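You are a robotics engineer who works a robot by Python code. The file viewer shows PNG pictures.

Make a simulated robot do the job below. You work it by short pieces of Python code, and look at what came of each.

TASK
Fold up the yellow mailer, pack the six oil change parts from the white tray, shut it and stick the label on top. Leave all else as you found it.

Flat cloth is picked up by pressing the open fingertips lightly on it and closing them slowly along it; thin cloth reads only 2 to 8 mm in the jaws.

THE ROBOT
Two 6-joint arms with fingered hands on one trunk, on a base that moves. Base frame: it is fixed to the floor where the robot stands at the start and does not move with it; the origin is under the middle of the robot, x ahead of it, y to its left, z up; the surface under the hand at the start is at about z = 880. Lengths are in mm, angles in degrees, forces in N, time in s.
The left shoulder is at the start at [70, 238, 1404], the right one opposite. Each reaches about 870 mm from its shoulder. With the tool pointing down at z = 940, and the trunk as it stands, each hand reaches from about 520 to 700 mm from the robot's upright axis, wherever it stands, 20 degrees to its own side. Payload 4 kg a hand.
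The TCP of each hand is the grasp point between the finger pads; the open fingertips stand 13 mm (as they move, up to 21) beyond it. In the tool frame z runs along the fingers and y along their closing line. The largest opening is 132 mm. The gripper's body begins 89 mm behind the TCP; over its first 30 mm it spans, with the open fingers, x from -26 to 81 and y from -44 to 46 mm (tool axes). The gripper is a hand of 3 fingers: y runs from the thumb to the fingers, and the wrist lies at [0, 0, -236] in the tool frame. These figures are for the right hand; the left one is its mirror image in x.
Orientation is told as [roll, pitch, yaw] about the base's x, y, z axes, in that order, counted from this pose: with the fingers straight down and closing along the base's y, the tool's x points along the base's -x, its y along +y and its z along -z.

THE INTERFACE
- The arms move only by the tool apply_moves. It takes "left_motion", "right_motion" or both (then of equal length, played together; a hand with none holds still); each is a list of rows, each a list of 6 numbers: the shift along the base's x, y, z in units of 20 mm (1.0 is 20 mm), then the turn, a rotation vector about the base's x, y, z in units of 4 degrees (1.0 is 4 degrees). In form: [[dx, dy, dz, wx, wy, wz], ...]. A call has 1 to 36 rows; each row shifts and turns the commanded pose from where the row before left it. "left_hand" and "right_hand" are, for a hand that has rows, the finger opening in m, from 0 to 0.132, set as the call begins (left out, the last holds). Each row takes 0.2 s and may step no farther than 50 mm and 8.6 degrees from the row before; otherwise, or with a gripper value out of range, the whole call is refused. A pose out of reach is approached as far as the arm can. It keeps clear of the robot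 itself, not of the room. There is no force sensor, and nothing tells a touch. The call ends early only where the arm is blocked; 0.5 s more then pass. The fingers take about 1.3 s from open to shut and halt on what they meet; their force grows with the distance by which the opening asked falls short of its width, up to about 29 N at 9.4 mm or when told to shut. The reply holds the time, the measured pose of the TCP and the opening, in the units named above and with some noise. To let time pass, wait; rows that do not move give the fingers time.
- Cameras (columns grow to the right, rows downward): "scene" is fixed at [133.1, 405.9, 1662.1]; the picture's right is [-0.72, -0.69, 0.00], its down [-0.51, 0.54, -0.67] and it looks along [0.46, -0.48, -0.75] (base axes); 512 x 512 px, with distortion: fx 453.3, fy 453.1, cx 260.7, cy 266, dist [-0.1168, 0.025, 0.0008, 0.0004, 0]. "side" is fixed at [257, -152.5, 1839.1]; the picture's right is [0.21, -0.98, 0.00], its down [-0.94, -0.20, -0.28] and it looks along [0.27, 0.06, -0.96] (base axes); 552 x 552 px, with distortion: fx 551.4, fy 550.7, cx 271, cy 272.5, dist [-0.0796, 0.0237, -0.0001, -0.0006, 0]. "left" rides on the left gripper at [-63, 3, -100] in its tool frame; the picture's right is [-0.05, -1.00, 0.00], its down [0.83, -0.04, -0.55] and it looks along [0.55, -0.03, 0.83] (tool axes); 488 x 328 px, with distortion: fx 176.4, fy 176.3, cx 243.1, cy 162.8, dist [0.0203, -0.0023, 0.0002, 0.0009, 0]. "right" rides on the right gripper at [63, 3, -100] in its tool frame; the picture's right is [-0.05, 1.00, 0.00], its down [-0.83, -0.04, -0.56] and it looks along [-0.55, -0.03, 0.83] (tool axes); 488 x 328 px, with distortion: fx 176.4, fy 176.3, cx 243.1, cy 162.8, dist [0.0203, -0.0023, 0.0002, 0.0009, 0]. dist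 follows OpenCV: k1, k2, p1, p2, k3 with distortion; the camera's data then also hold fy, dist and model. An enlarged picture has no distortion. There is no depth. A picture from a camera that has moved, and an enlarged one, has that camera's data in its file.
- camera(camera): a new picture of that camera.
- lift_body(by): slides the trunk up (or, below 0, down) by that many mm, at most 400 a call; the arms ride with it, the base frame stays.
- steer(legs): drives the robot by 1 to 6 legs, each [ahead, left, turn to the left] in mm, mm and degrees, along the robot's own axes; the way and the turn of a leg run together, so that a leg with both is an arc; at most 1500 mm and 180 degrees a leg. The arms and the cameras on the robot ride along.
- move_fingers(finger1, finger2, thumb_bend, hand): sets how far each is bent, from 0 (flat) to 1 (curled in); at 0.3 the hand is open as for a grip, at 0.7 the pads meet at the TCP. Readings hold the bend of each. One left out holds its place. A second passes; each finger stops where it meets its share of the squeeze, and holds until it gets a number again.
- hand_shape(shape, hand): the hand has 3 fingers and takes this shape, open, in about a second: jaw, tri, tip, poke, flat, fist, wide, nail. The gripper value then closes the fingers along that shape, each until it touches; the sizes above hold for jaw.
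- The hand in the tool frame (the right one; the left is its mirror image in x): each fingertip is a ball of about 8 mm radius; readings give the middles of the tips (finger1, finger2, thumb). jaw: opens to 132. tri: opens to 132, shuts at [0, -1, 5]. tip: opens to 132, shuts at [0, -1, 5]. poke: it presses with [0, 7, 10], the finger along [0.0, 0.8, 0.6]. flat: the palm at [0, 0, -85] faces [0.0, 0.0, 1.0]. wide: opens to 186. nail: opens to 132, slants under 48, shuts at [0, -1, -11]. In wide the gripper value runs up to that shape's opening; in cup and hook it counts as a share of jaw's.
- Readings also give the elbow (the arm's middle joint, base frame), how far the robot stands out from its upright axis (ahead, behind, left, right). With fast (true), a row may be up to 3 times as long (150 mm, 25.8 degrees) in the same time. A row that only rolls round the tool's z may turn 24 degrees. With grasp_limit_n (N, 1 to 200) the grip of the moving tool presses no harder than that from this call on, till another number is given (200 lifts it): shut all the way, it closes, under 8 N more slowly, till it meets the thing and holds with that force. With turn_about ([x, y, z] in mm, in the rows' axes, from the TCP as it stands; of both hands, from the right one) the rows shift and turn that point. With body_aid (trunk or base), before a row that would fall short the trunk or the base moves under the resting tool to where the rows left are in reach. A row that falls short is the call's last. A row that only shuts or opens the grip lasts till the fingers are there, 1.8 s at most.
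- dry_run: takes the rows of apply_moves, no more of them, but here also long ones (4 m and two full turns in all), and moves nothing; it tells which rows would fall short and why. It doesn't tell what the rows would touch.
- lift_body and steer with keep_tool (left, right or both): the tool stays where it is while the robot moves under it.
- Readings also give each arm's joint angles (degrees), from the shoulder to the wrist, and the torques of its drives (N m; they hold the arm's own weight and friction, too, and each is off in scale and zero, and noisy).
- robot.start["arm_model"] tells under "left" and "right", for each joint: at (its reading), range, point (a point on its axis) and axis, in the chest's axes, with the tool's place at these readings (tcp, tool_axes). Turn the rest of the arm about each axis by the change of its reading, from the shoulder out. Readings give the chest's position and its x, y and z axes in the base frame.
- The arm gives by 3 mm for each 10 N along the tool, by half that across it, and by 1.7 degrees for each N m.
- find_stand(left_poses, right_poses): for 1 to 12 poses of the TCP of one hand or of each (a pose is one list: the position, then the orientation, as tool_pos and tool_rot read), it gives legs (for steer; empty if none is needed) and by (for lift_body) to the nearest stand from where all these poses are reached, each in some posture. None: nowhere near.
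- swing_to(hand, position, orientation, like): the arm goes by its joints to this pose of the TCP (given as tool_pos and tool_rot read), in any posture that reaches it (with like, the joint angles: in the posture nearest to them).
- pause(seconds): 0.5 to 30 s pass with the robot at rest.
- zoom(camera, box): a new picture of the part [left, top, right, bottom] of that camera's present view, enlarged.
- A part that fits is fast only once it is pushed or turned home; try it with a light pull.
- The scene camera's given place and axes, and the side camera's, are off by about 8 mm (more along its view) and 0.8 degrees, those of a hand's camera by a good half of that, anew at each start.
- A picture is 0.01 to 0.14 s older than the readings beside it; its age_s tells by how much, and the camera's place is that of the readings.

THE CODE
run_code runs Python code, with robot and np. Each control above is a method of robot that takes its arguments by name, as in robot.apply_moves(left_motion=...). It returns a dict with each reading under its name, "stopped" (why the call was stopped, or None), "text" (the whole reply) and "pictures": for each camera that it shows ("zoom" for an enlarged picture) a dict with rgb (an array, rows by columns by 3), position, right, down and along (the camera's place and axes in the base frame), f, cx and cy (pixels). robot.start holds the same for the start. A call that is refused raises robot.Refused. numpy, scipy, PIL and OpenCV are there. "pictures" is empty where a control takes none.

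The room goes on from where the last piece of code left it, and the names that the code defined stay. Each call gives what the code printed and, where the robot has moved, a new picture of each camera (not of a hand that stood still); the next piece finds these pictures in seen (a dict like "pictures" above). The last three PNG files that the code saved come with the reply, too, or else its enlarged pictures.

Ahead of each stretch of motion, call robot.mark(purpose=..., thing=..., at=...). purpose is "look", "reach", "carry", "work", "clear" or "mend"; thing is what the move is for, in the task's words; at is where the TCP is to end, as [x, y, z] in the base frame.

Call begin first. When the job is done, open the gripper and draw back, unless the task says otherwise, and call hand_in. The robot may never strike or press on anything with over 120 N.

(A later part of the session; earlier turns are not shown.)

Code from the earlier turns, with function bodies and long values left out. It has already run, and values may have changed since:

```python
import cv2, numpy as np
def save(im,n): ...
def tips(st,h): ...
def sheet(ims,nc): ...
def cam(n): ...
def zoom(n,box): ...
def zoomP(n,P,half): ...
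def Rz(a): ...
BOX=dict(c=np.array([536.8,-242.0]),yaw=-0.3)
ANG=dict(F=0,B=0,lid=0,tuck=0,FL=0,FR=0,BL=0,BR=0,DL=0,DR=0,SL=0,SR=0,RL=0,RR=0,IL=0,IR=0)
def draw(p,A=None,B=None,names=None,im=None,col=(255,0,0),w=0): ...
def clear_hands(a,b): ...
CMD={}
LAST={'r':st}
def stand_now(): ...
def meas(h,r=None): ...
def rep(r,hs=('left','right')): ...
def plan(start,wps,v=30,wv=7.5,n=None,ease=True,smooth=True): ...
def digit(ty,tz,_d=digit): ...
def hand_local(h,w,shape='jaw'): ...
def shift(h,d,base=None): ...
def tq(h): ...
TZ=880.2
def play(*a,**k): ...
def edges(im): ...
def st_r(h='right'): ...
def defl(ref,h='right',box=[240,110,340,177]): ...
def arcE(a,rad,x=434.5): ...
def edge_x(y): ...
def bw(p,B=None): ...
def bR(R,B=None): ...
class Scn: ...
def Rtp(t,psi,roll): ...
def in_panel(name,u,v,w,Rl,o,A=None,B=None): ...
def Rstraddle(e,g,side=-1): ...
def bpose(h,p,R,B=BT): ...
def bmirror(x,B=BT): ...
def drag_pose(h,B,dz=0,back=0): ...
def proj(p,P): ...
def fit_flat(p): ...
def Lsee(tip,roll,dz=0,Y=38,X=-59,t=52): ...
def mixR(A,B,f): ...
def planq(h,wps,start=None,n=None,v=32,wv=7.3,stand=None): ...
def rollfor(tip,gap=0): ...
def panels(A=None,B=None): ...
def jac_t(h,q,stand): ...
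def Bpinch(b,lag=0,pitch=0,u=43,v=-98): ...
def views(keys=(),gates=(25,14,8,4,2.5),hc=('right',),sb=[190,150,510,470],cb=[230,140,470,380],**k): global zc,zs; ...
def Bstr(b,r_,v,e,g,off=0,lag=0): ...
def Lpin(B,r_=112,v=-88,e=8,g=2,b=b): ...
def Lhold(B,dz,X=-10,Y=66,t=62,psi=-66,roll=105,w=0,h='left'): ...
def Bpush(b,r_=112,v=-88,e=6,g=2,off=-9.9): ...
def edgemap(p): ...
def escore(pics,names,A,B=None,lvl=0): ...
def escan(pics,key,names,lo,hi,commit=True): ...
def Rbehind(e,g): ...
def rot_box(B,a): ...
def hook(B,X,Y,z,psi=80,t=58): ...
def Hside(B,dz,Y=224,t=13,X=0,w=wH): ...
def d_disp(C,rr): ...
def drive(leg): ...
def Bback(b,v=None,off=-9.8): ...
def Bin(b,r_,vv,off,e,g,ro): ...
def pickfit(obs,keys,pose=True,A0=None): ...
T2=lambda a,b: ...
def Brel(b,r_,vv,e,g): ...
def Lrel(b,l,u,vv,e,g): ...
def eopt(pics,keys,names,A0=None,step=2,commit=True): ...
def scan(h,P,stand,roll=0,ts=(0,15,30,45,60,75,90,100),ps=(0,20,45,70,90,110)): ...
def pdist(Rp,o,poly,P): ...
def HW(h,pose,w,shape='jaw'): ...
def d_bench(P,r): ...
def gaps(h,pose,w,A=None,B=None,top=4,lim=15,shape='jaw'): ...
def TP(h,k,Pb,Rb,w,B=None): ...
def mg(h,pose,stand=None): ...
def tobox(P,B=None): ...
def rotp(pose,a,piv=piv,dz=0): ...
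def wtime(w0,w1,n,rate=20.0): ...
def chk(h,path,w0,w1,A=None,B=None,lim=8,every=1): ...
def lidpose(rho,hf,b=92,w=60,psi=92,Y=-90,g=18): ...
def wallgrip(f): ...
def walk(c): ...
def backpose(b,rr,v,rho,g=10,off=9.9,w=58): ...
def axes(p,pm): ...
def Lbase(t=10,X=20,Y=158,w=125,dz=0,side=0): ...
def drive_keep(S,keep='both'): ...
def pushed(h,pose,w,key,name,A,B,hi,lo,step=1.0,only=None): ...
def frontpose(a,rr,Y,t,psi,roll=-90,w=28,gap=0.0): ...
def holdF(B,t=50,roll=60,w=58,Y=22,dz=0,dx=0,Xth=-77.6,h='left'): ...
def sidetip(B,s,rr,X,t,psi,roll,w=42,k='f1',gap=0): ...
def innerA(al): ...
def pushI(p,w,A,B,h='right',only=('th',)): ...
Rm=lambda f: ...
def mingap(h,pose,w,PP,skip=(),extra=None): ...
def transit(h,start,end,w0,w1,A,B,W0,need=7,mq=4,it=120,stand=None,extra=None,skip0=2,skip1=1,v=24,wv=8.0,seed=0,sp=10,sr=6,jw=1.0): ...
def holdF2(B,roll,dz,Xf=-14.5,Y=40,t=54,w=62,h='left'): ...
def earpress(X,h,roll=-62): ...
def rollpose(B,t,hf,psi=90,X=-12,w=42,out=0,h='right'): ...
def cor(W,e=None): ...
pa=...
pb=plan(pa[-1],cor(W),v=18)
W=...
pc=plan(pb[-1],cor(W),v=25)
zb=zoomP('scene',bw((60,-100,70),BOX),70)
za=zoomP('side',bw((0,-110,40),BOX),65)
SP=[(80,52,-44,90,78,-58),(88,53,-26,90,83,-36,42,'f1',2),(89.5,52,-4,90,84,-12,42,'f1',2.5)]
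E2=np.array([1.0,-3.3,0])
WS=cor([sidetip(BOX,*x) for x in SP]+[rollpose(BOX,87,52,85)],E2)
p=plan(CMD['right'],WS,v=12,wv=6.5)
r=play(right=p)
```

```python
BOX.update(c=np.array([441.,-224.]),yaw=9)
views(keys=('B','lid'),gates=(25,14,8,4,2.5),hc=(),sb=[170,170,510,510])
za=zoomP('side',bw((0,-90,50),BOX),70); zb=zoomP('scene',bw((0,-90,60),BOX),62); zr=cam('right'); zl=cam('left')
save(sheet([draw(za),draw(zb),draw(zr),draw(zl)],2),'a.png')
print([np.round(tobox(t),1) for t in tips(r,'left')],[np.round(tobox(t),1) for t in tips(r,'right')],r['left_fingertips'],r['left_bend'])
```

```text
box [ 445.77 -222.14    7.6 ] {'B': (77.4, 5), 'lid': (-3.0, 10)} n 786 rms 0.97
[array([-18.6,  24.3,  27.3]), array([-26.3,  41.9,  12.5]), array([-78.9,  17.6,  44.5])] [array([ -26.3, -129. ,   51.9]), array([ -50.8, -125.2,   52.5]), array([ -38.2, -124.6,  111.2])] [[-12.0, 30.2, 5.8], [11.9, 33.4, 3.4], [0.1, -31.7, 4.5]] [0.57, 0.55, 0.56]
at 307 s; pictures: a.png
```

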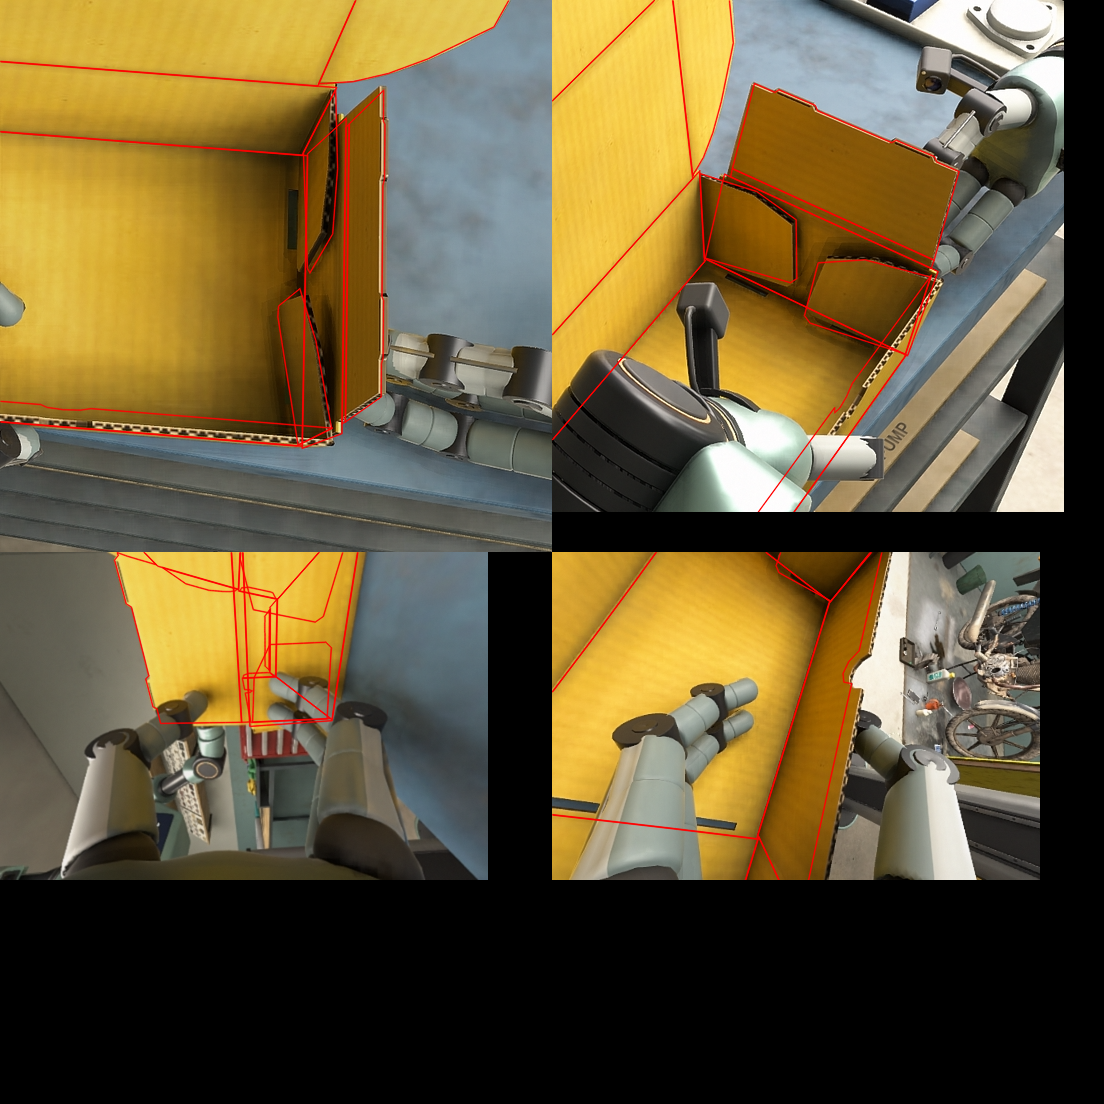

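```python
ANG.update(F=87,SR=89,RR=2,IR=0,FR=99)
RO=[(74,55,81),(57,57,85),(41,55,88),(28,52,90),(19,44,90),(15,30,90)]
WR=[rollpose(BOX,*x,X=-36) for x in RO]
for x,p in zip(RO,WR):
    al,nm,u,A_=pushI(p,42,{**ANG,'FR':90,'BR':90},BOX)
    print(x,mg('right',p),al,nm,u,gaps('right',p,42,A_,BOX,4,14),clear_hands(('left',*meas('left'),48),('right',*p,42)),[g for g in gaps('left',meas('left'),48,A_,BOX,8,60) if g[1]=='IR'])
```

```text
(74, 55, 81) (21, [32, 14, 53, 86, -92, 85]) 21.0 thtip 33 [(-0.1, 'IR', 'thtip', 33, -33), (0.1, 'SR', 'f2tip', 53, -47), (2.6, 'FR', 'f2tip', 21, -52), (8.7, 'RR', 'f2tip', -17, -47)] ('thtip-f2tip', 126.8) []
(57, 57, 85) (17, [34, 11, 63, 67, -97, 94]) 47.0 thtip 33 [(-0.2, 'IR', 'thtip', 33, -33), (0.0, 'SR', 'f2tip', 55, -47), (2.5, 'FR', 'f2tip', 21, -54), (7.1, 'RR', 'f2tip', -16, -47)] ('thtip-thtip', 116.5) []
(41, 55, 88) (11, [35, 6, 69, 47, -103, 97]) 74.0 thtip 33 [(-0.4, 'IR', 'thtip', 33, -34), (0.0, 'SR', 'f2tip', 53, -47), (2.5, 'FR', 'f2tip', 21, -52), (8.7, 'RR', 'f2tip', -18, -47)] ('thtip-thtip', 99.5) []
(28, 52, 90) (7, [36, -1, 72, 29, -108, 95]) 96.0 thtip 36 [(-0.6, 'IR', 'thtip', 36, -36), (0.0, 'SR', 'f2tip', 50, -48), (2.5, 'FR', 'f2tip', 21, -49), (11.3, 'RR', 'f2tip', -18, -48)] ('thtip-thtip', 86.8) [(55.3, 'IR', 'thtip', 127, -79)]
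(19, 44, 90) (6, [36, -5, 72, 15, -108, 94]) 117.0 thtip 39 [(-0.5, 'IR', 'thtip', 39, -35), (0.0, 'SR', 'f2tip', 42, -48), (2.5, 'FR', 'f2tip', 20, -41)] ('thtip-th', 77.1) [(57.2, 'IR', 'thtip', 123, -79)]
(15, 30, 90) (8, [36, -7, 71, 9, -107, 93]) 134.0 thtip 47 [(-0.7, 'IR', 'thtip', 47, -35), (0.0, 'SR', 'f2tip', 28, -47), (2.5, 'FR', 'f2tip', 19, -27), (13.6, 'F', 'f2tip', 27, 123)] ('thtip-th', 68.4) []
at 307 s; pictures: none, as the robot has not moved
```

```python
E3=np.array([-0.3,-1.8,0])
WRc=cor(WR,E3)
p=plan(CMD['right'],WRc[:3],v=10,wv=5.5)
pl=[shift('left',(0,0,-min(3,1.5*(i+1)))) for i in range(len(p))]
robot.mark(purpose='work',thing='yellow mailer inner wall',at=p[-1][0].tolist())
r=play(left=pl,right=p)
ANG.update(RR=45,IR=25)
def close_views(side=-1,A=None,hc=('right','left'),name='a.png'):
    global za,zb
    za=zoomP('side',bw((0,side*85,50),BOX),70); zb=zoomP('scene',bw((0,side*85,55),BOX),58)
    ims=[draw(za,A),draw(zb,A),za['rgb'],zb['rgb']]
    save(sheet(ims,2),name)
close_views()
print(r['right_fingertips'])
```

```text
t 309.9 stopped None stand [-169.3 -241.1    3.6  -76. ]
left [ 392.5 -200.3  915.1] w 47.7 q [ 29  -7  67  42 -94  36]  err [1.95 1.44 8.77] rot [-0.06 -0.57  0.04]
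right [ 425.8 -328.9  958.8] w 42.2 q [  34    6   71   48 -103   97]  err [1.55 3.16 0.49] rot [ 0.72 -0.13 -0.2 ]
[[12.3, 29.4, 6.1], [-12.2, 29.2, 5.1], [-0.1, -30.8, 3.5]]
at 310 s; pictures: scene, right, side, a.png
```

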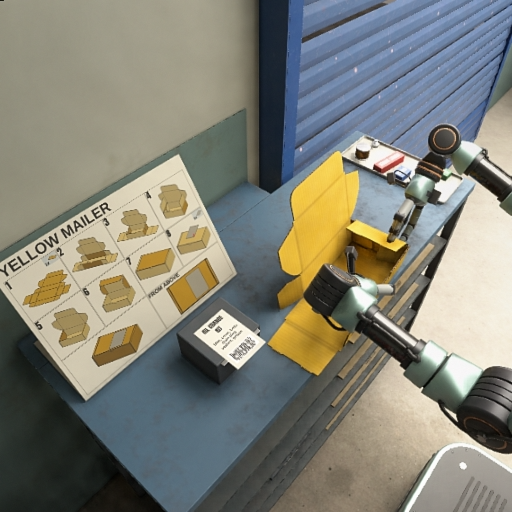

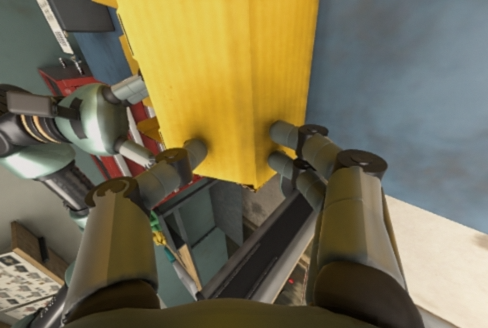

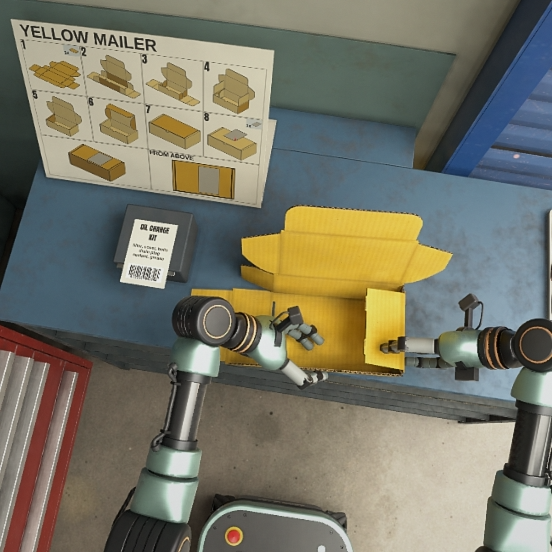

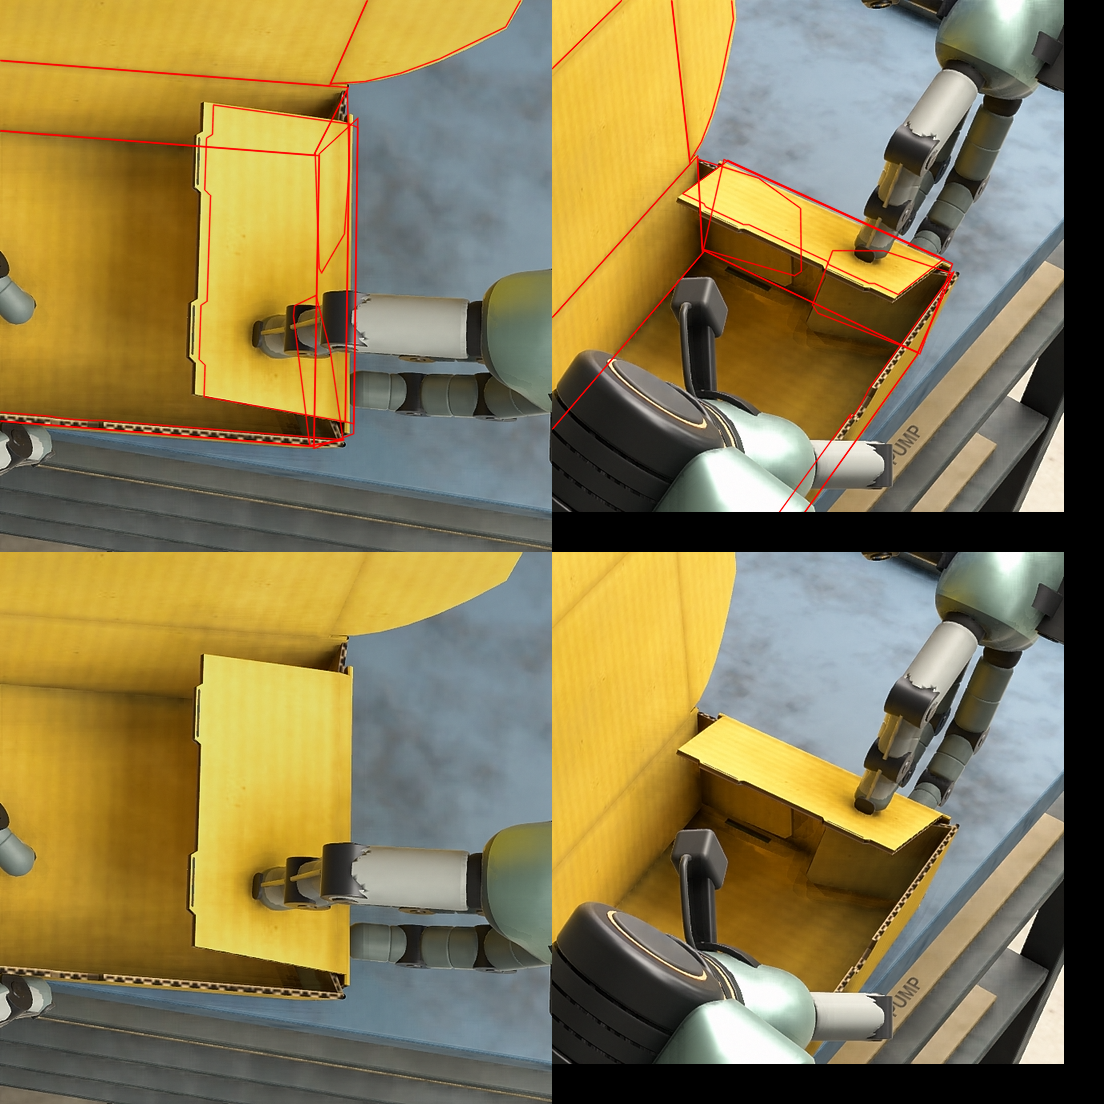

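```python
E3=np.array([-1.0,-2.2,0])
WRc=cor(WR,E3)
p=plan(CMD['right'],WRc[3:5],v=7,wv=4.5)
robot.mark(purpose='work',thing='yellow mailer inner wall',at=p[-1][0].tolist())
r=play(right=p)
ANG.update(RR=90,IR=25,SR=90)
close_views()
print(r['right_fingertips'],tq('right'))
```

```text
t 311.8 stopped None stand [-169.3 -241.2    3.6  -75.2]
left [ 392.2 -200.3  915.3] w 47.6 q [ 30  -7  67  42 -94  36]  err [1.65 1.44 8.97] rot [-0.06 -0.57  0.04]
right [ 423.1 -320.7  941.2] w 42.6 q [  35   -5   75   16 -109   94]  err [1.23 4.23 2.79] rot [ 0.77 -0.5   0.11]
[[12.0, 30.4, 4.7], [-12.2, 29.2, 5.1], [0.6, -29.8, 4.4]] [13.35 -1.68  1.45 -0.24  0.09  0.15]
at 312 s; pictures: scene, right, side, a.png
```

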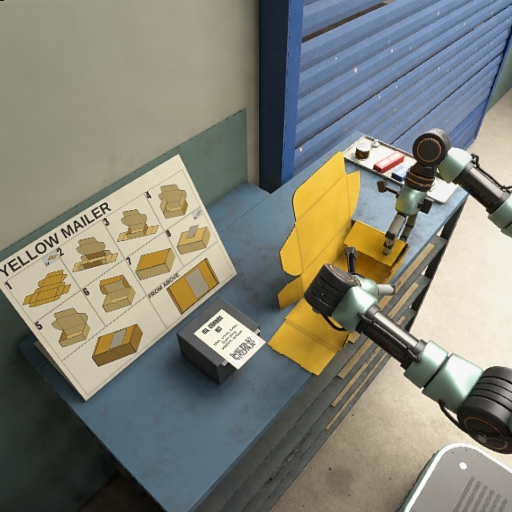

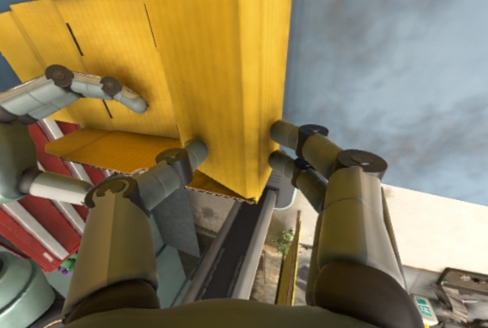

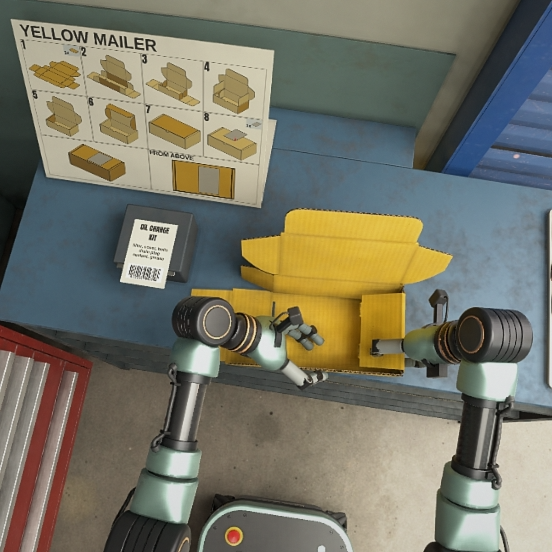

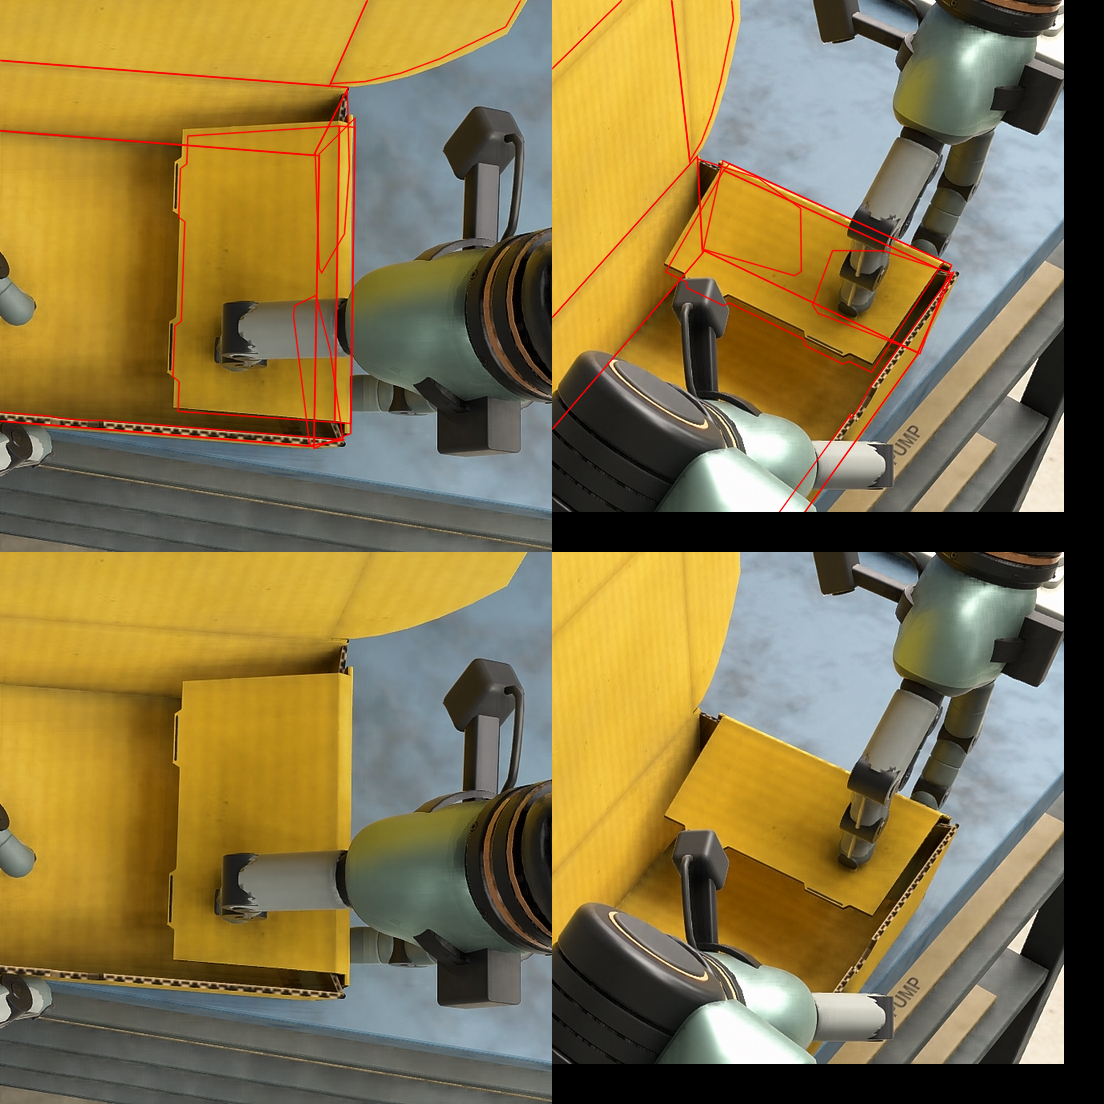

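```python
p=plan(CMD['right'],cor([rollpose(BOX,16,36,90,X=-36),rollpose(BOX,13,29,90,X=-36)],np.array([-1.0,-3.0,0])),v=6,wv=4)
print([mg('right',x) for x in p])
robot.mark(purpose='work',thing='yellow mailer inner wall',at=p[-1][0].tolist())
r=play(right=p)
r=robot.move_fingers(thumb_bend=0.85,hand='right'); LAST['r']=r; rep(r)
ANG.update(RR=80,IR=98,SR=90)
close_views()
print(r['right_fingertips'],r['right_bend'],[np.round(tobox(t),1) for t in tips(r,'right')])
```

```text
[(6, [36, -5, 72, 15, -108, 94]), (7, [36, -6, 72, 12, -108, 93]), (7, [36, -7, 72, 10, -107, 93]), (8, [35, -8, 71, 8, -107, 93]), (8, [35, -8, 71, 7, -107, 93])]
t 313.3 stopped None stand [-169.3 -241.1    3.6  -75.5]
left [ 392.7 -200.1  915. ] w 47.6 q [ 30  -7  67  42 -94  36]  err [2.15 1.64 8.67] rot [-0.01 -0.62  0.21]
right [ 421.3 -321.7  922.4] w 42.2 q [  34   -8   74    7 -107   93]  err [-0.39  2.7   1.84] rot [ 0.34 -0.26  0.  ]
t 314.2 stopped None stand [-169.3 -241.1    3.6  -75.2]
left [ 392.5 -200.   915.3] w 47.0 q [ 30  -7  67  42 -94  36]  err [1.95 1.74 8.97] rot [-0.01 -0.62  0.21]
right [ 420.8 -319.3  923.8] w 39.6 q [  34   -8   73    7 -107   93]  err [-0.89  5.1   3.24] rot [ 0.45 -0.34  0.3 ]
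[[12.0, 28.7, 4.7], [-12.7, 30.1, 5.0], [-0.1, -24.5, 7.1]] [0.57, 0.57, 0.64] [array([ -25.4, -119.8,   32.5]), array([ -50.1, -121.2,   31.7]), array([-37.8, -67.5,  42.4])]
at 314 s; pictures: scene, right, side, a.png
```

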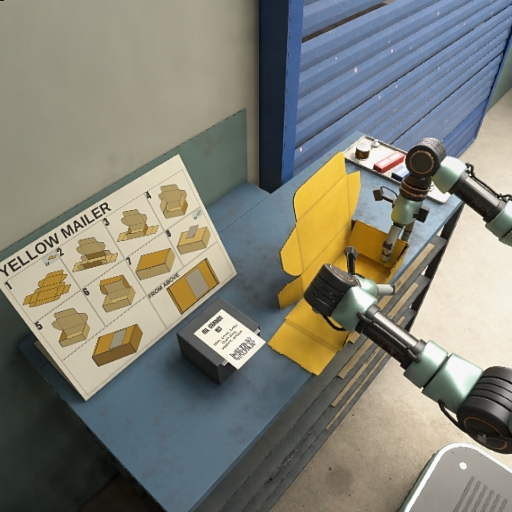

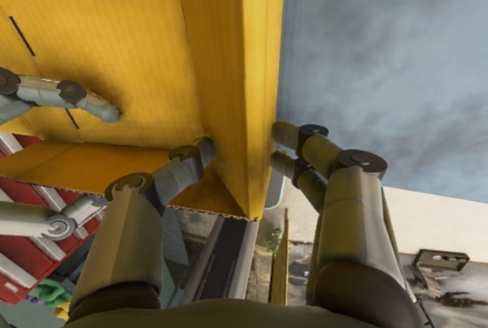

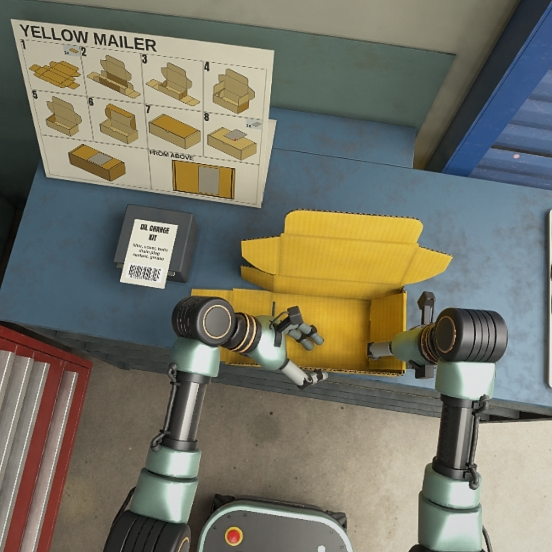

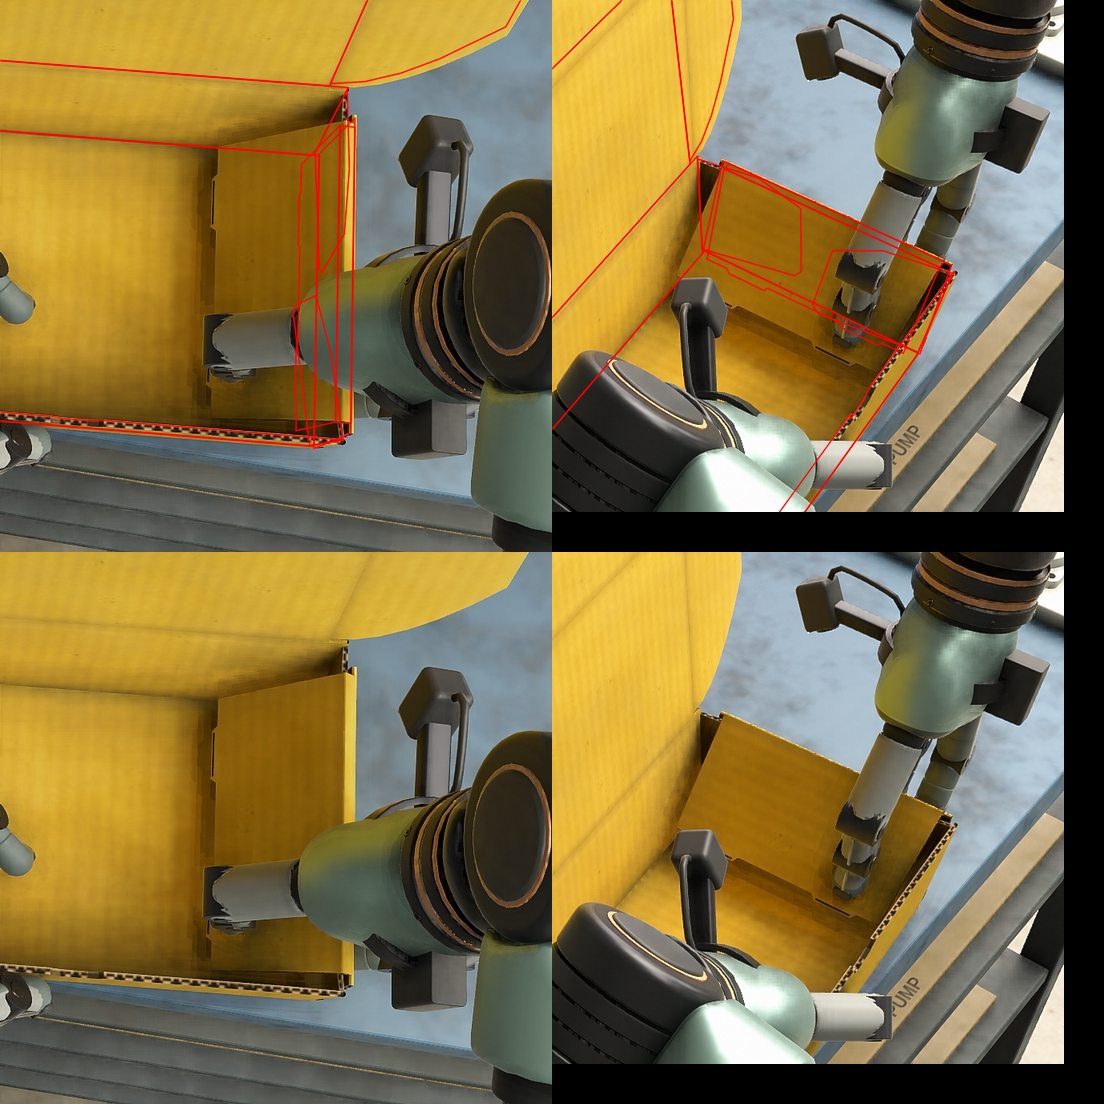

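```python
zl=zoom('left',[170,0,360,110]); zr=zoom('right',[150,80,330,240]); zr2=zoom('right',[130,0,330,130])
za=zoomP('side',bw((55,-105,60),BOX),24); zb=zoomP('scene',bw((55,-100,55),BOX),22); zd=zoomP('side',bw((-55,-100,60),BOX),24)
save(sheet([zl['rgb'],zr['rgb'],zr2['rgb'],za['rgb'],zb['rgb'],zd['rgb']],3),'a.png')
print(r['text'])
```

```text
time_s: 314.2
left_tool_pos: [392.5, -200.0, 915.3]
left_tool_rot: [-29.9, -39.5, -46.8]
left_width: 47.0
left_shape: jaw
left_bend: [0.56, 0.56, 0.56]
left_fingertips: [[-12.0, 30.2, 5.8], [12.3, 32.6, 4.2], [0.1, -31.7, 4.5]]
left_joint angles: [29.6, -7.4, 0.0, 66.6, 41.8, -94.2, 35.9]
left_joint torques: [4.21, 1.44, -0.88, 1.0, -0.91, -1.4, 0.46]
left_elbow: [71.7, -29.8, 1067.6]
right_tool_pos: [420.8, -319.3, 923.8]
right_tool_rot: [-13.4, 0.4, -172.1]
right_width: 39.6
right_shape: fingers
right_bend: [0.57, 0.57, 0.64]
right_fingertips: [[12.0, 28.7, 4.7], [-12.7, 30.1, 5.0], [-0.1, -24.5, 7.1]]
right_joint angles: [34.4, -8.3, 0.0, 73.4, 7.0, -107.3, 92.8]
right_joint torques: [15.19, -0.77, 0.94, 2.6, -0.36, 0.82, 0.19]
right_elbow: [119.3, -412.4, 1085.3]
trunk travel left (down, up): [-775.0, 165.0]
robot x, y, heading: [-169.3, -241.1, 3.6]
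stands out: [671.0, 258.0, 299.0, 300.0]
chest position: [-166.4, -240.5, 1329.3]
chest axes: [[0.9976, 0.0687, -0.0009], [-0.0687, 0.9976, -0.0003], [0.0009, 0.0003, 1.0]]
at 314 s; pictures: a.png
```

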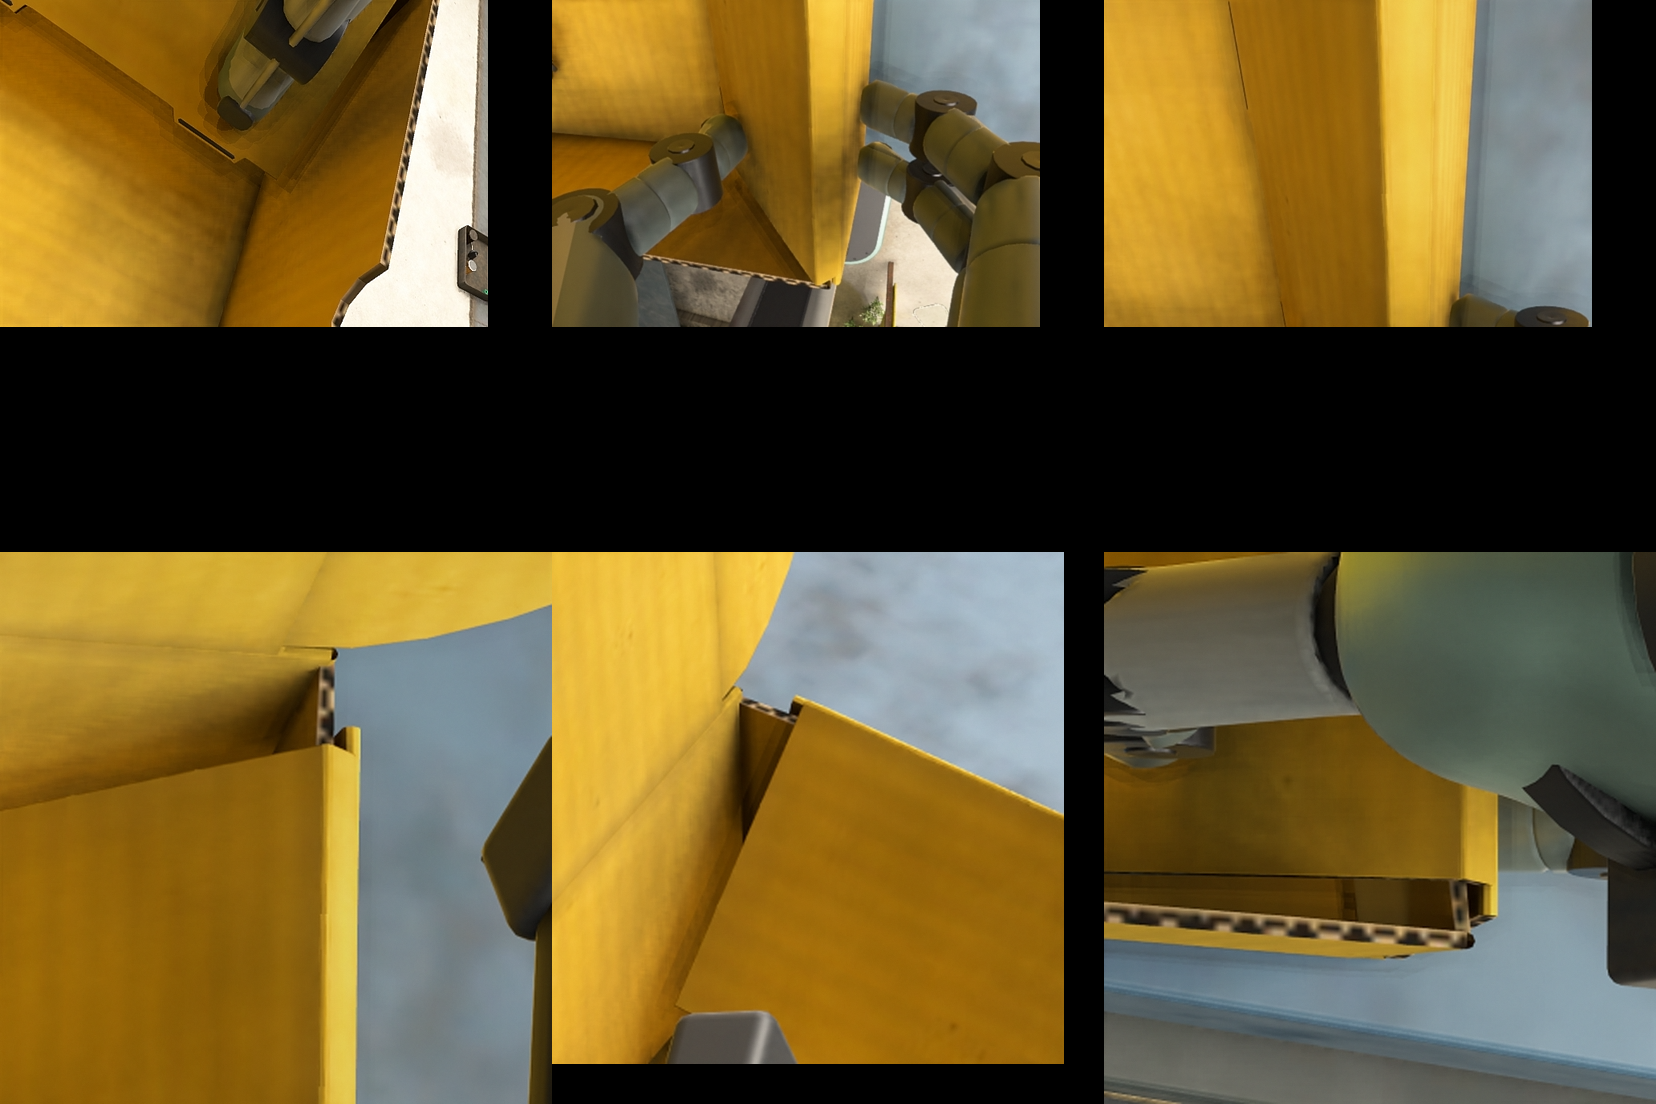

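```python
ANG.update(RR=60,IR=80,SR=88,FR=90,BR=90,F=86,B=77.3,lid=-3,FL=0,BL=-21)
print(np.round(tobox(CMD['left'][0])),np.round(tobox(meas('left')[0])))
l1=shift('left',Rz(BOX['yaw'])@np.array([-6,0,14])); l2=shift('left',Rz(BOX['yaw'])@np.array([-16,12,50]))
pl=plan(CMD['left'],[l1,l2],v=14)
chk('left',pl,48,62,{**ANG,'F':76},lim=12)
d=np.array([-9,-90,0.]); Bn={'c':BOX['c']+d[:2],'yaw':BOX['yaw']}; s=stand_now(); Sn=(s[0]+d[0],s[1]+d[1],s[2],s[3])
l2n=(l2[0]+d,l2[1])
Le=TP('left',None,(14,192,50),Rtp(80,-90,90),132,Bn); Ls=TP('left',None,(0,132,46),Rtp(80,-90,90),132,Bn)
print(mg('left',Le,Sn),mg('left',Ls,Sn),np.min(d_disp(*HW('left',Le,132)[:2])),gaps('left',Le,132,{**ANG,'F':76},Bn,4,30),gaps('left',Ls,132,{**ANG,'F':88,'B':88,'BL':0},Bn,6,30))
S_,N_=hand_local('left',132); print(S_[:17])
S_,N_=hand_local('left',180,'wide'); print(S_[:17])
```

```text
[-52.  28.  26.] [-50.  29.  35.]
0 [-54  27  31] 62 (11, [29, -7, 66, 42, -94, 36]) [(-6.4, 'base', 'f2tip', -25, 40), (-3.9, 'bench', 'f2tip'), (2.4, 'F', 'thtip', 46, -14)]
1 [-58  28  41] 62 (10, [29, -7, 69, 42, -96, 38]) [(3.6, 'base', 'f2tip', -29, 41), (4.0, 'F', 'thtip', 57, -14), (6.1, 'bench', 'f2tip')]
2 [-62  29  51] 62 (10, [28, -7, 72, 42, -97, 39]) [(4.9, 'F', 'thtip', 67, -15)]
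3 [-65  32  61] 62 (10, [28, -7, 74, 42, -99, 40]) [(8.3, 'F', 'thtip', 78, -19)]
4 [-67  37  71] 62 (11, [27, -7, 77, 43, -101, 42]) []
5 [-68  40  76] 62 (11, [27, -7, 78, 43, -101, 42]) []
(-10, [50, 15, 11, 86, -97, -29]) (-1, [50, 10, 11, 85, -91, -30]) 1.7 [(12.8, 'BL', 'f2tip', 78, -40), (13.0, 'FL', 'thtip', 76, 45), (28.6, 'bench', 'f2tip')] [(-11.4, 'BL', 'f1', 37, -59), (-11.3, 'FL', 'th', 39, 48), (5.8, 'B', 'f1tip', 55, 125), (7.8, 'F', 'thtip', 44, -127), (11.5, 'DL', 'f1tip', 22, 12), (16.8, 'lid', 'f1tip', -12, 125)]
[[ -12.     33.   -100.     12.  ]
 [ -12.     36.45  -92.58   12.  ]
 [ -12.     39.9   -85.15   12.  ]
 [ -12.     43.35  -77.73   12.  ]
 [ -12.     46.79  -70.3    12.  ]
 [ -12.     50.24  -62.88   12.  ]
 [ -12.     53.69  -55.46   12.  ]
 [ -12.     57.14  -48.03   12.  ]
 [ -12.     57.14  -48.03   10.3 ]
 [ -12.     59.96  -40.71   10.3 ]
 [ -12.     62.77  -33.38   10.3 ]
 [ -12.     65.59  -26.05   10.3 ]
 [ -12.     68.4   -18.72   10.3 ]
 [ -12.     68.4   -18.72    8.7 ]
 [ -12.     70.44  -10.88    8.7 ]
 [ -12.     72.47   -3.04    8.7 ]
 [ -12.     74.5     4.8     8.7 ]]
[[ -12.     33.   -100.     12.  ]
 [ -12.     38.82  -94.24   12.  ]
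 [ -12.     44.64  -88.49   12.  ]
 [ -12.     50.46  -82.73   12.  ]
 [ -12.     56.28  -76.97   12.  ]
 [ -12.     62.1   -71.22   12.  ]
 [ -12.     67.92  -65.46   12.  ]
 [ -12.     73.74  -59.7    12.  ]
 [ -12.     73.74  -59.7    10.3 ]
 [ -12.     78.19  -53.24   10.3 ]
 [ -12.     82.64  -46.77   10.3 ]
 [ -12.     87.1   -40.31   10.3 ]
 [ -12.     91.55  -33.84   10.3 ]
 [ -12.     91.55  -33.84    8.7 ]
 [ -12.     93.87  -26.08    8.7 ]
 [ -12.     96.18  -18.32    8.7 ]
 [ -12.     98.5   -10.56    8.7 ]]
at 314 s; pictures: none, as the robot has not moved
```

```python
from PIL import Image
ps={n:cam(n) for n in ['scene','side','left','right']}
im=sheet([ps['scene']['rgb'],ps['side']['rgb'],ps['left']['rgb'],ps['right']['rgb']],2)
save(im,'a.png')
close_views(-1,name='b.png')
```

```text
at 314 s; pictures: a.png, b.png
```

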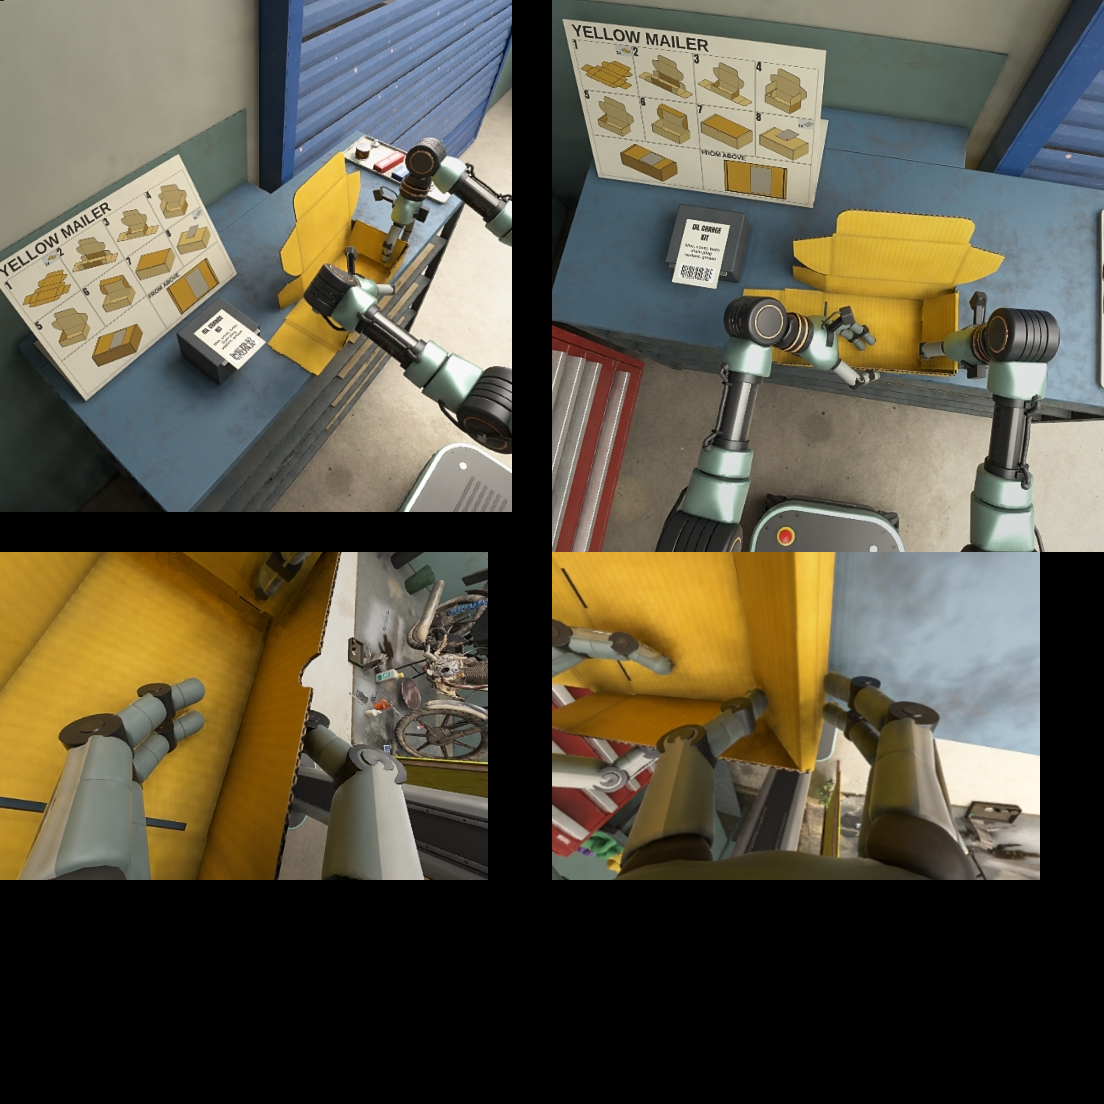

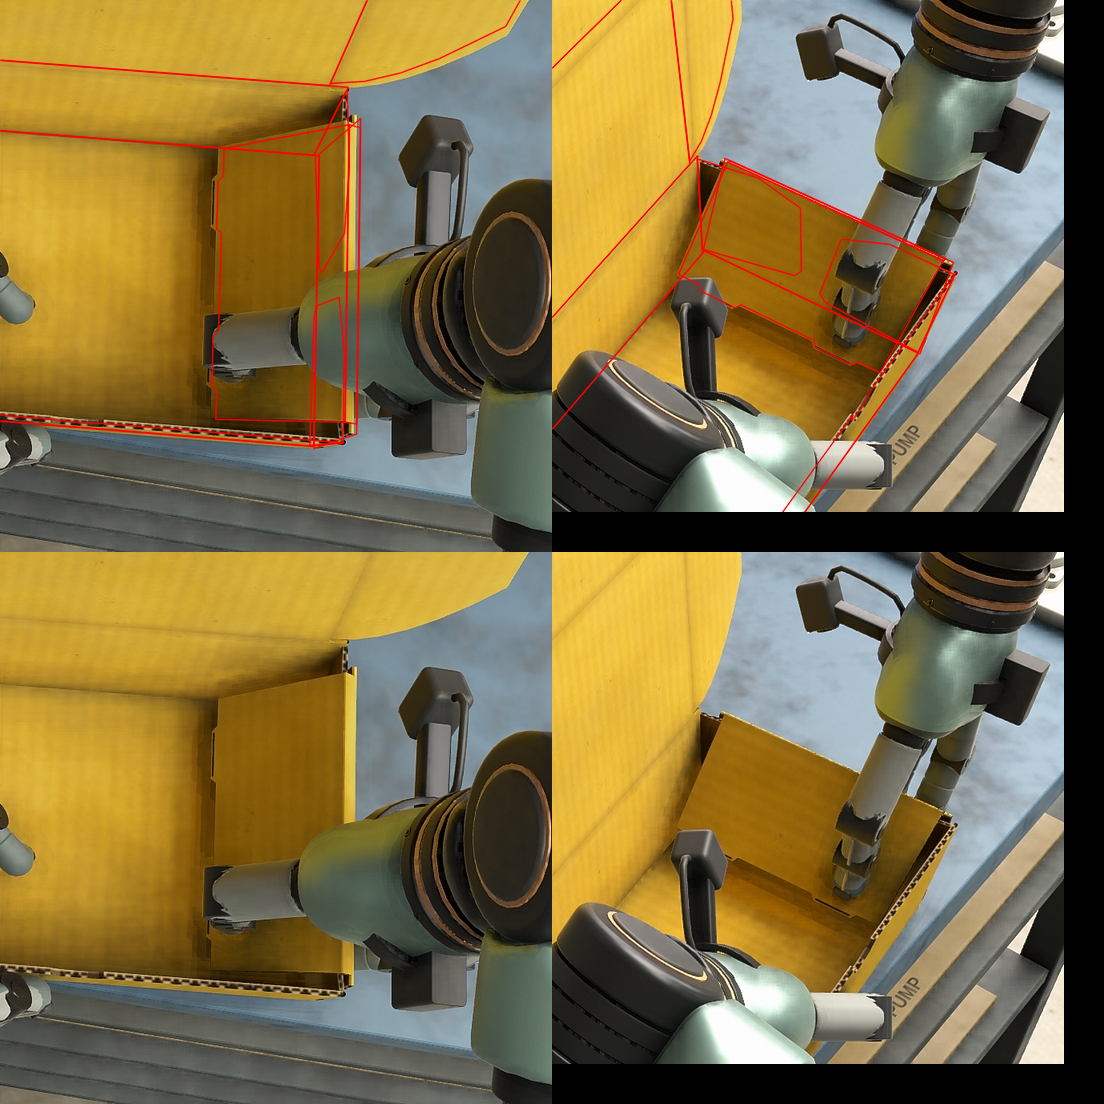

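```python
for w in (100,132,140,150,165,186):
    ty=w/2+8.5; tz=4.8 if w<132 else 4.8-(w-132)*0.32
    print(w,np.round(np.array(digit(ty,tz)),1).tolist())
r=LAST['r']; print(r['text'])
```

```text
100 [[33.0, -100.0], [59.6, -49.3], [65.6, -18.4], [58.5, 4.8]]
132 [[33.0, -100.0], [57.1, -48.0], [68.4, -18.7], [74.5, 4.8]]
140 [[33.0, -100.0], [62.1, -50.6], [74.3, -21.7], [78.5, 2.2]]
150 [[33.0, -100.0], [66.2, -53.3], [79.7, -25.0], [83.5, -1.0]]
165 [[33.0, -100.0], [70.7, -56.8], [86.3, -29.6], [91.0, -5.8]]
186 [[33.0, -100.0], [74.6, -60.6], [93.3, -35.3], [101.5, -12.5]]
time_s: 314.2
left_tool_pos: [392.5, -200.0, 915.3]
left_tool_rot: [-29.9, -39.5, -46.8]
left_width: 47.0
left_shape: jaw
left_bend: [0.56, 0.56, 0.56]
left_fingertips: [[-12.0, 30.2, 5.8], [12.3, 32.6, 4.2], [0.1, -31.7, 4.5]]
left_joint angles: [29.6, -7.4, 0.0, 66.6, 41.8, -94.2, 35.9]
left_joint torques: [4.21, 1.44, -0.88, 1.0, -0.91, -1.4, 0.46]
left_elbow: [71.7, -29.8, 1067.6]
right_tool_pos: [420.8, -319.3, 923.8]
right_tool_rot: [-13.4, 0.4, -172.1]
right_width: 39.6
right_shape: fingers
right_bend: [0.57, 0.57, 0.64]
right_fingertips: [[12.0, 28.7, 4.7], [-12.7, 30.1, 5.0], [-0.1, -24.5, 7.1]]
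right_joint angles: [34.4, -8.3, 0.0, 73.4, 7.0, -107.3, 92.8]
right_joint torques: [15.19, -0.77, 0.94, 2.6, -0.36, 0.82, 0.19]
right_elbow: [119.3, -412.4, 1085.3]
trunk travel left (down, up): [-775.0, 165.0]
robot x, y, heading: [-169.3, -241.1, 3.6]
stands out: [671.0, 258.0, 299.0, 300.0]
chest position: [-166.4, -240.5, 1329.3]
chest axes: [[0.9976, 0.0687, -0.0009], [-0.0687, 0.9976, -0.0003], [0.0009, 0.0003, 1.0]]
at 314 s; pictures: none, as the robot has not moved
```

```python
def moved(B,piv,dyaw,d):
    # box turned by dyaw about the box point piv, then shifted by d; returns new box and a function moving poses along
    p=bw(piv,B); Q=Rz(dyaw); c=Q@(np.r_[B['c'],TZ]-p)+p+np.r_[d,0]
    return {'c':c[:2],'yaw':B['yaw']+dyaw},(lambda pose:(Q@(pose[0]-p)+p+np.r_[d,0],Q@pose[1]))
B2,mv=moved(BOX,(-36,-105,0),4.0,(2,-68)); print(B2)
for Y in (-113,0,113,165,250): 
    P=bw((-66.5,Y,0),B2); print(Y,'overhang',round(edge_x(P[1])-P[0],1))
print('right there',mg('right',mv(CMD['right'])))
for t,hf in ((38,54),(28,52),(15,30)): print(t,mg('right',rollpose(B2,t,hf,90,X=-12)),mg('right',rollpose(B2,t,hf,90,X=-36)))
A1={**ANG,'F':77,'B':77.3}
def dd(h,pose,w,shape='jaw'):
    P,r,N=HW(h,pose,w,shape); return d_disp(P,r)
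for t in (70,80):
  for psi in (-75,-82,-90,-98):
    for Pb in ((14,192,45),(0,132,42)):
        p=TP('left',None,Pb,Rtp(t,psi,90),140,B2)
        print(t,psi,Pb,mg('left',p),'disp',dd('left',p,186,'wide'),gaps('left',p,186 if Pb[0] else 141,A1 if Pb[0] else {**ANG,'F':89,'B':89,'BL':0},B2,4,10,'wide'))
```

```text
{'c': array([ 440.12, -288.88]), 'yaw': np.float64(11.597517695210456)}
-113 overhang -8.9
0 overhang 7.7
113 overhang 24.4
165 overhang 32.0
250 overhang 44.5
right there (6, [35, 1, 72, 14, -109, 86])
38 (9, [45, 10, 53, 46, -105, 84]) (7, [39, 12, 63, 48, -108, 87])
28 (8, [43, 7, 60, 34, -107, 86]) (5, [38, 8, 69, 36, -110, 88])
15 (9, [41, 1, 63, 16, -105, 85]) (6, [36, 1, 71, 17, -109, 86])
70 -75 (14, 192, 45) (32, [17, 9, 73, 78, -71, 7]) disp 55.1 [(0.4, 'FL', 'thtip', 66, 51)]
70 -75 (0, 132, 42) (24, [15, 1, 75, 70, -69, 9]) disp 93.7 [(-8.4, 'BL', 'f2', 64, -36), (-7.8, 'FL', 'th', 51, 58), (-1.3, 'F', 'thtip', 40, -109)]
70 -82 (14, 192, 45) (32, [22, 10, 65, 79, -78, 2]) disp 48.5 []
70 -82 (0, 132, 42) (25, [21, 2, 68, 72, -75, 4]) disp 68.9 [(-10.5, 'BL', 'f2', 62, -39), (-8.3, 'FL', 'th', 52, 55), (3.8, 'F', 'thtip', 40, -119)]
70 -90 (14, 192, 45) (21, [30, 9, 53, 79, -86, -5]) disp 34.0 []
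70 -90 (0, 132, 42) (25, [27, 3, 58, 73, -82, -2]) disp 41.4 [(-10.3, 'FL', 'th', 55, 53), (-10.1, 'BL', 'f2', 59, -41), (9.3, 'B', 'f1tip', 51, 126)]
70 -98 (14, 192, 45) (8, [39, 9, 38, 76, -92, -14]) disp 13.8 []
70 -98 (0, 132, 42) (13, [36, 3, 44, 72, -88, -10]) disp 16.9 [(-11.4, 'FL', 'th', 58, 50), (-10.3, 'BL', 'f2', 64, -46), (1.0, 'B', 'f1tip', 51, 115)]
80 -75 (14, 192, 45) (32, [18, 10, 64, 91, -70, -5]) disp 54.7 [(1.2, 'FL', 'thtip', 66, 49)]
80 -75 (0, 132, 42) (25, [16, 2, 67, 84, -67, -3]) disp 88.7 [(-9.5, 'FL', 'th', 61, 50), (-9.4, 'BL', 'f2', 63, -32), (-1.3, 'F', 'thtip', 40, -109)]
80 -82 (14, 192, 45) (23, [24, 10, 55, 91, -78, -9]) disp 47.8 []
80 -82 (0, 132, 42) (26, [22, 3, 59, 85, -75, -7]) disp 61.4 [(-11.6, 'FL', 'th', 62, 49), (-11.2, 'BL', 'f2', 61, -34), (3.7, 'F', 'thtip', 40, -119)]
80 -90 (14, 192, 45) (10, [33, 10, 40, 89, -87, -16]) disp 25.0 []
80 -90 (0, 132, 42) (15, [30, 4, 46, 85, -83, -13]) disp 29.7 [(-10.2, 'FL', 'th', 57, 47), (-10.0, 'BL', 'f2', 59, -35)]
80 -98 (14, 192, 45) (-2, [50, 9, 11, 83, -94, -30]) disp -6.8 []
80 -98 (0, 132, 42) (2, [43, 4, 24, 82, -89, -24]) disp -2.4 [(-11.3, 'FL', 'th', 59, 45), (-9.9, 'BL', 'f2', 64, -37), (2.1, 'B', 'f1tip', 52, 117)]
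at 314 s; pictures: none, as the robot has not moved
```

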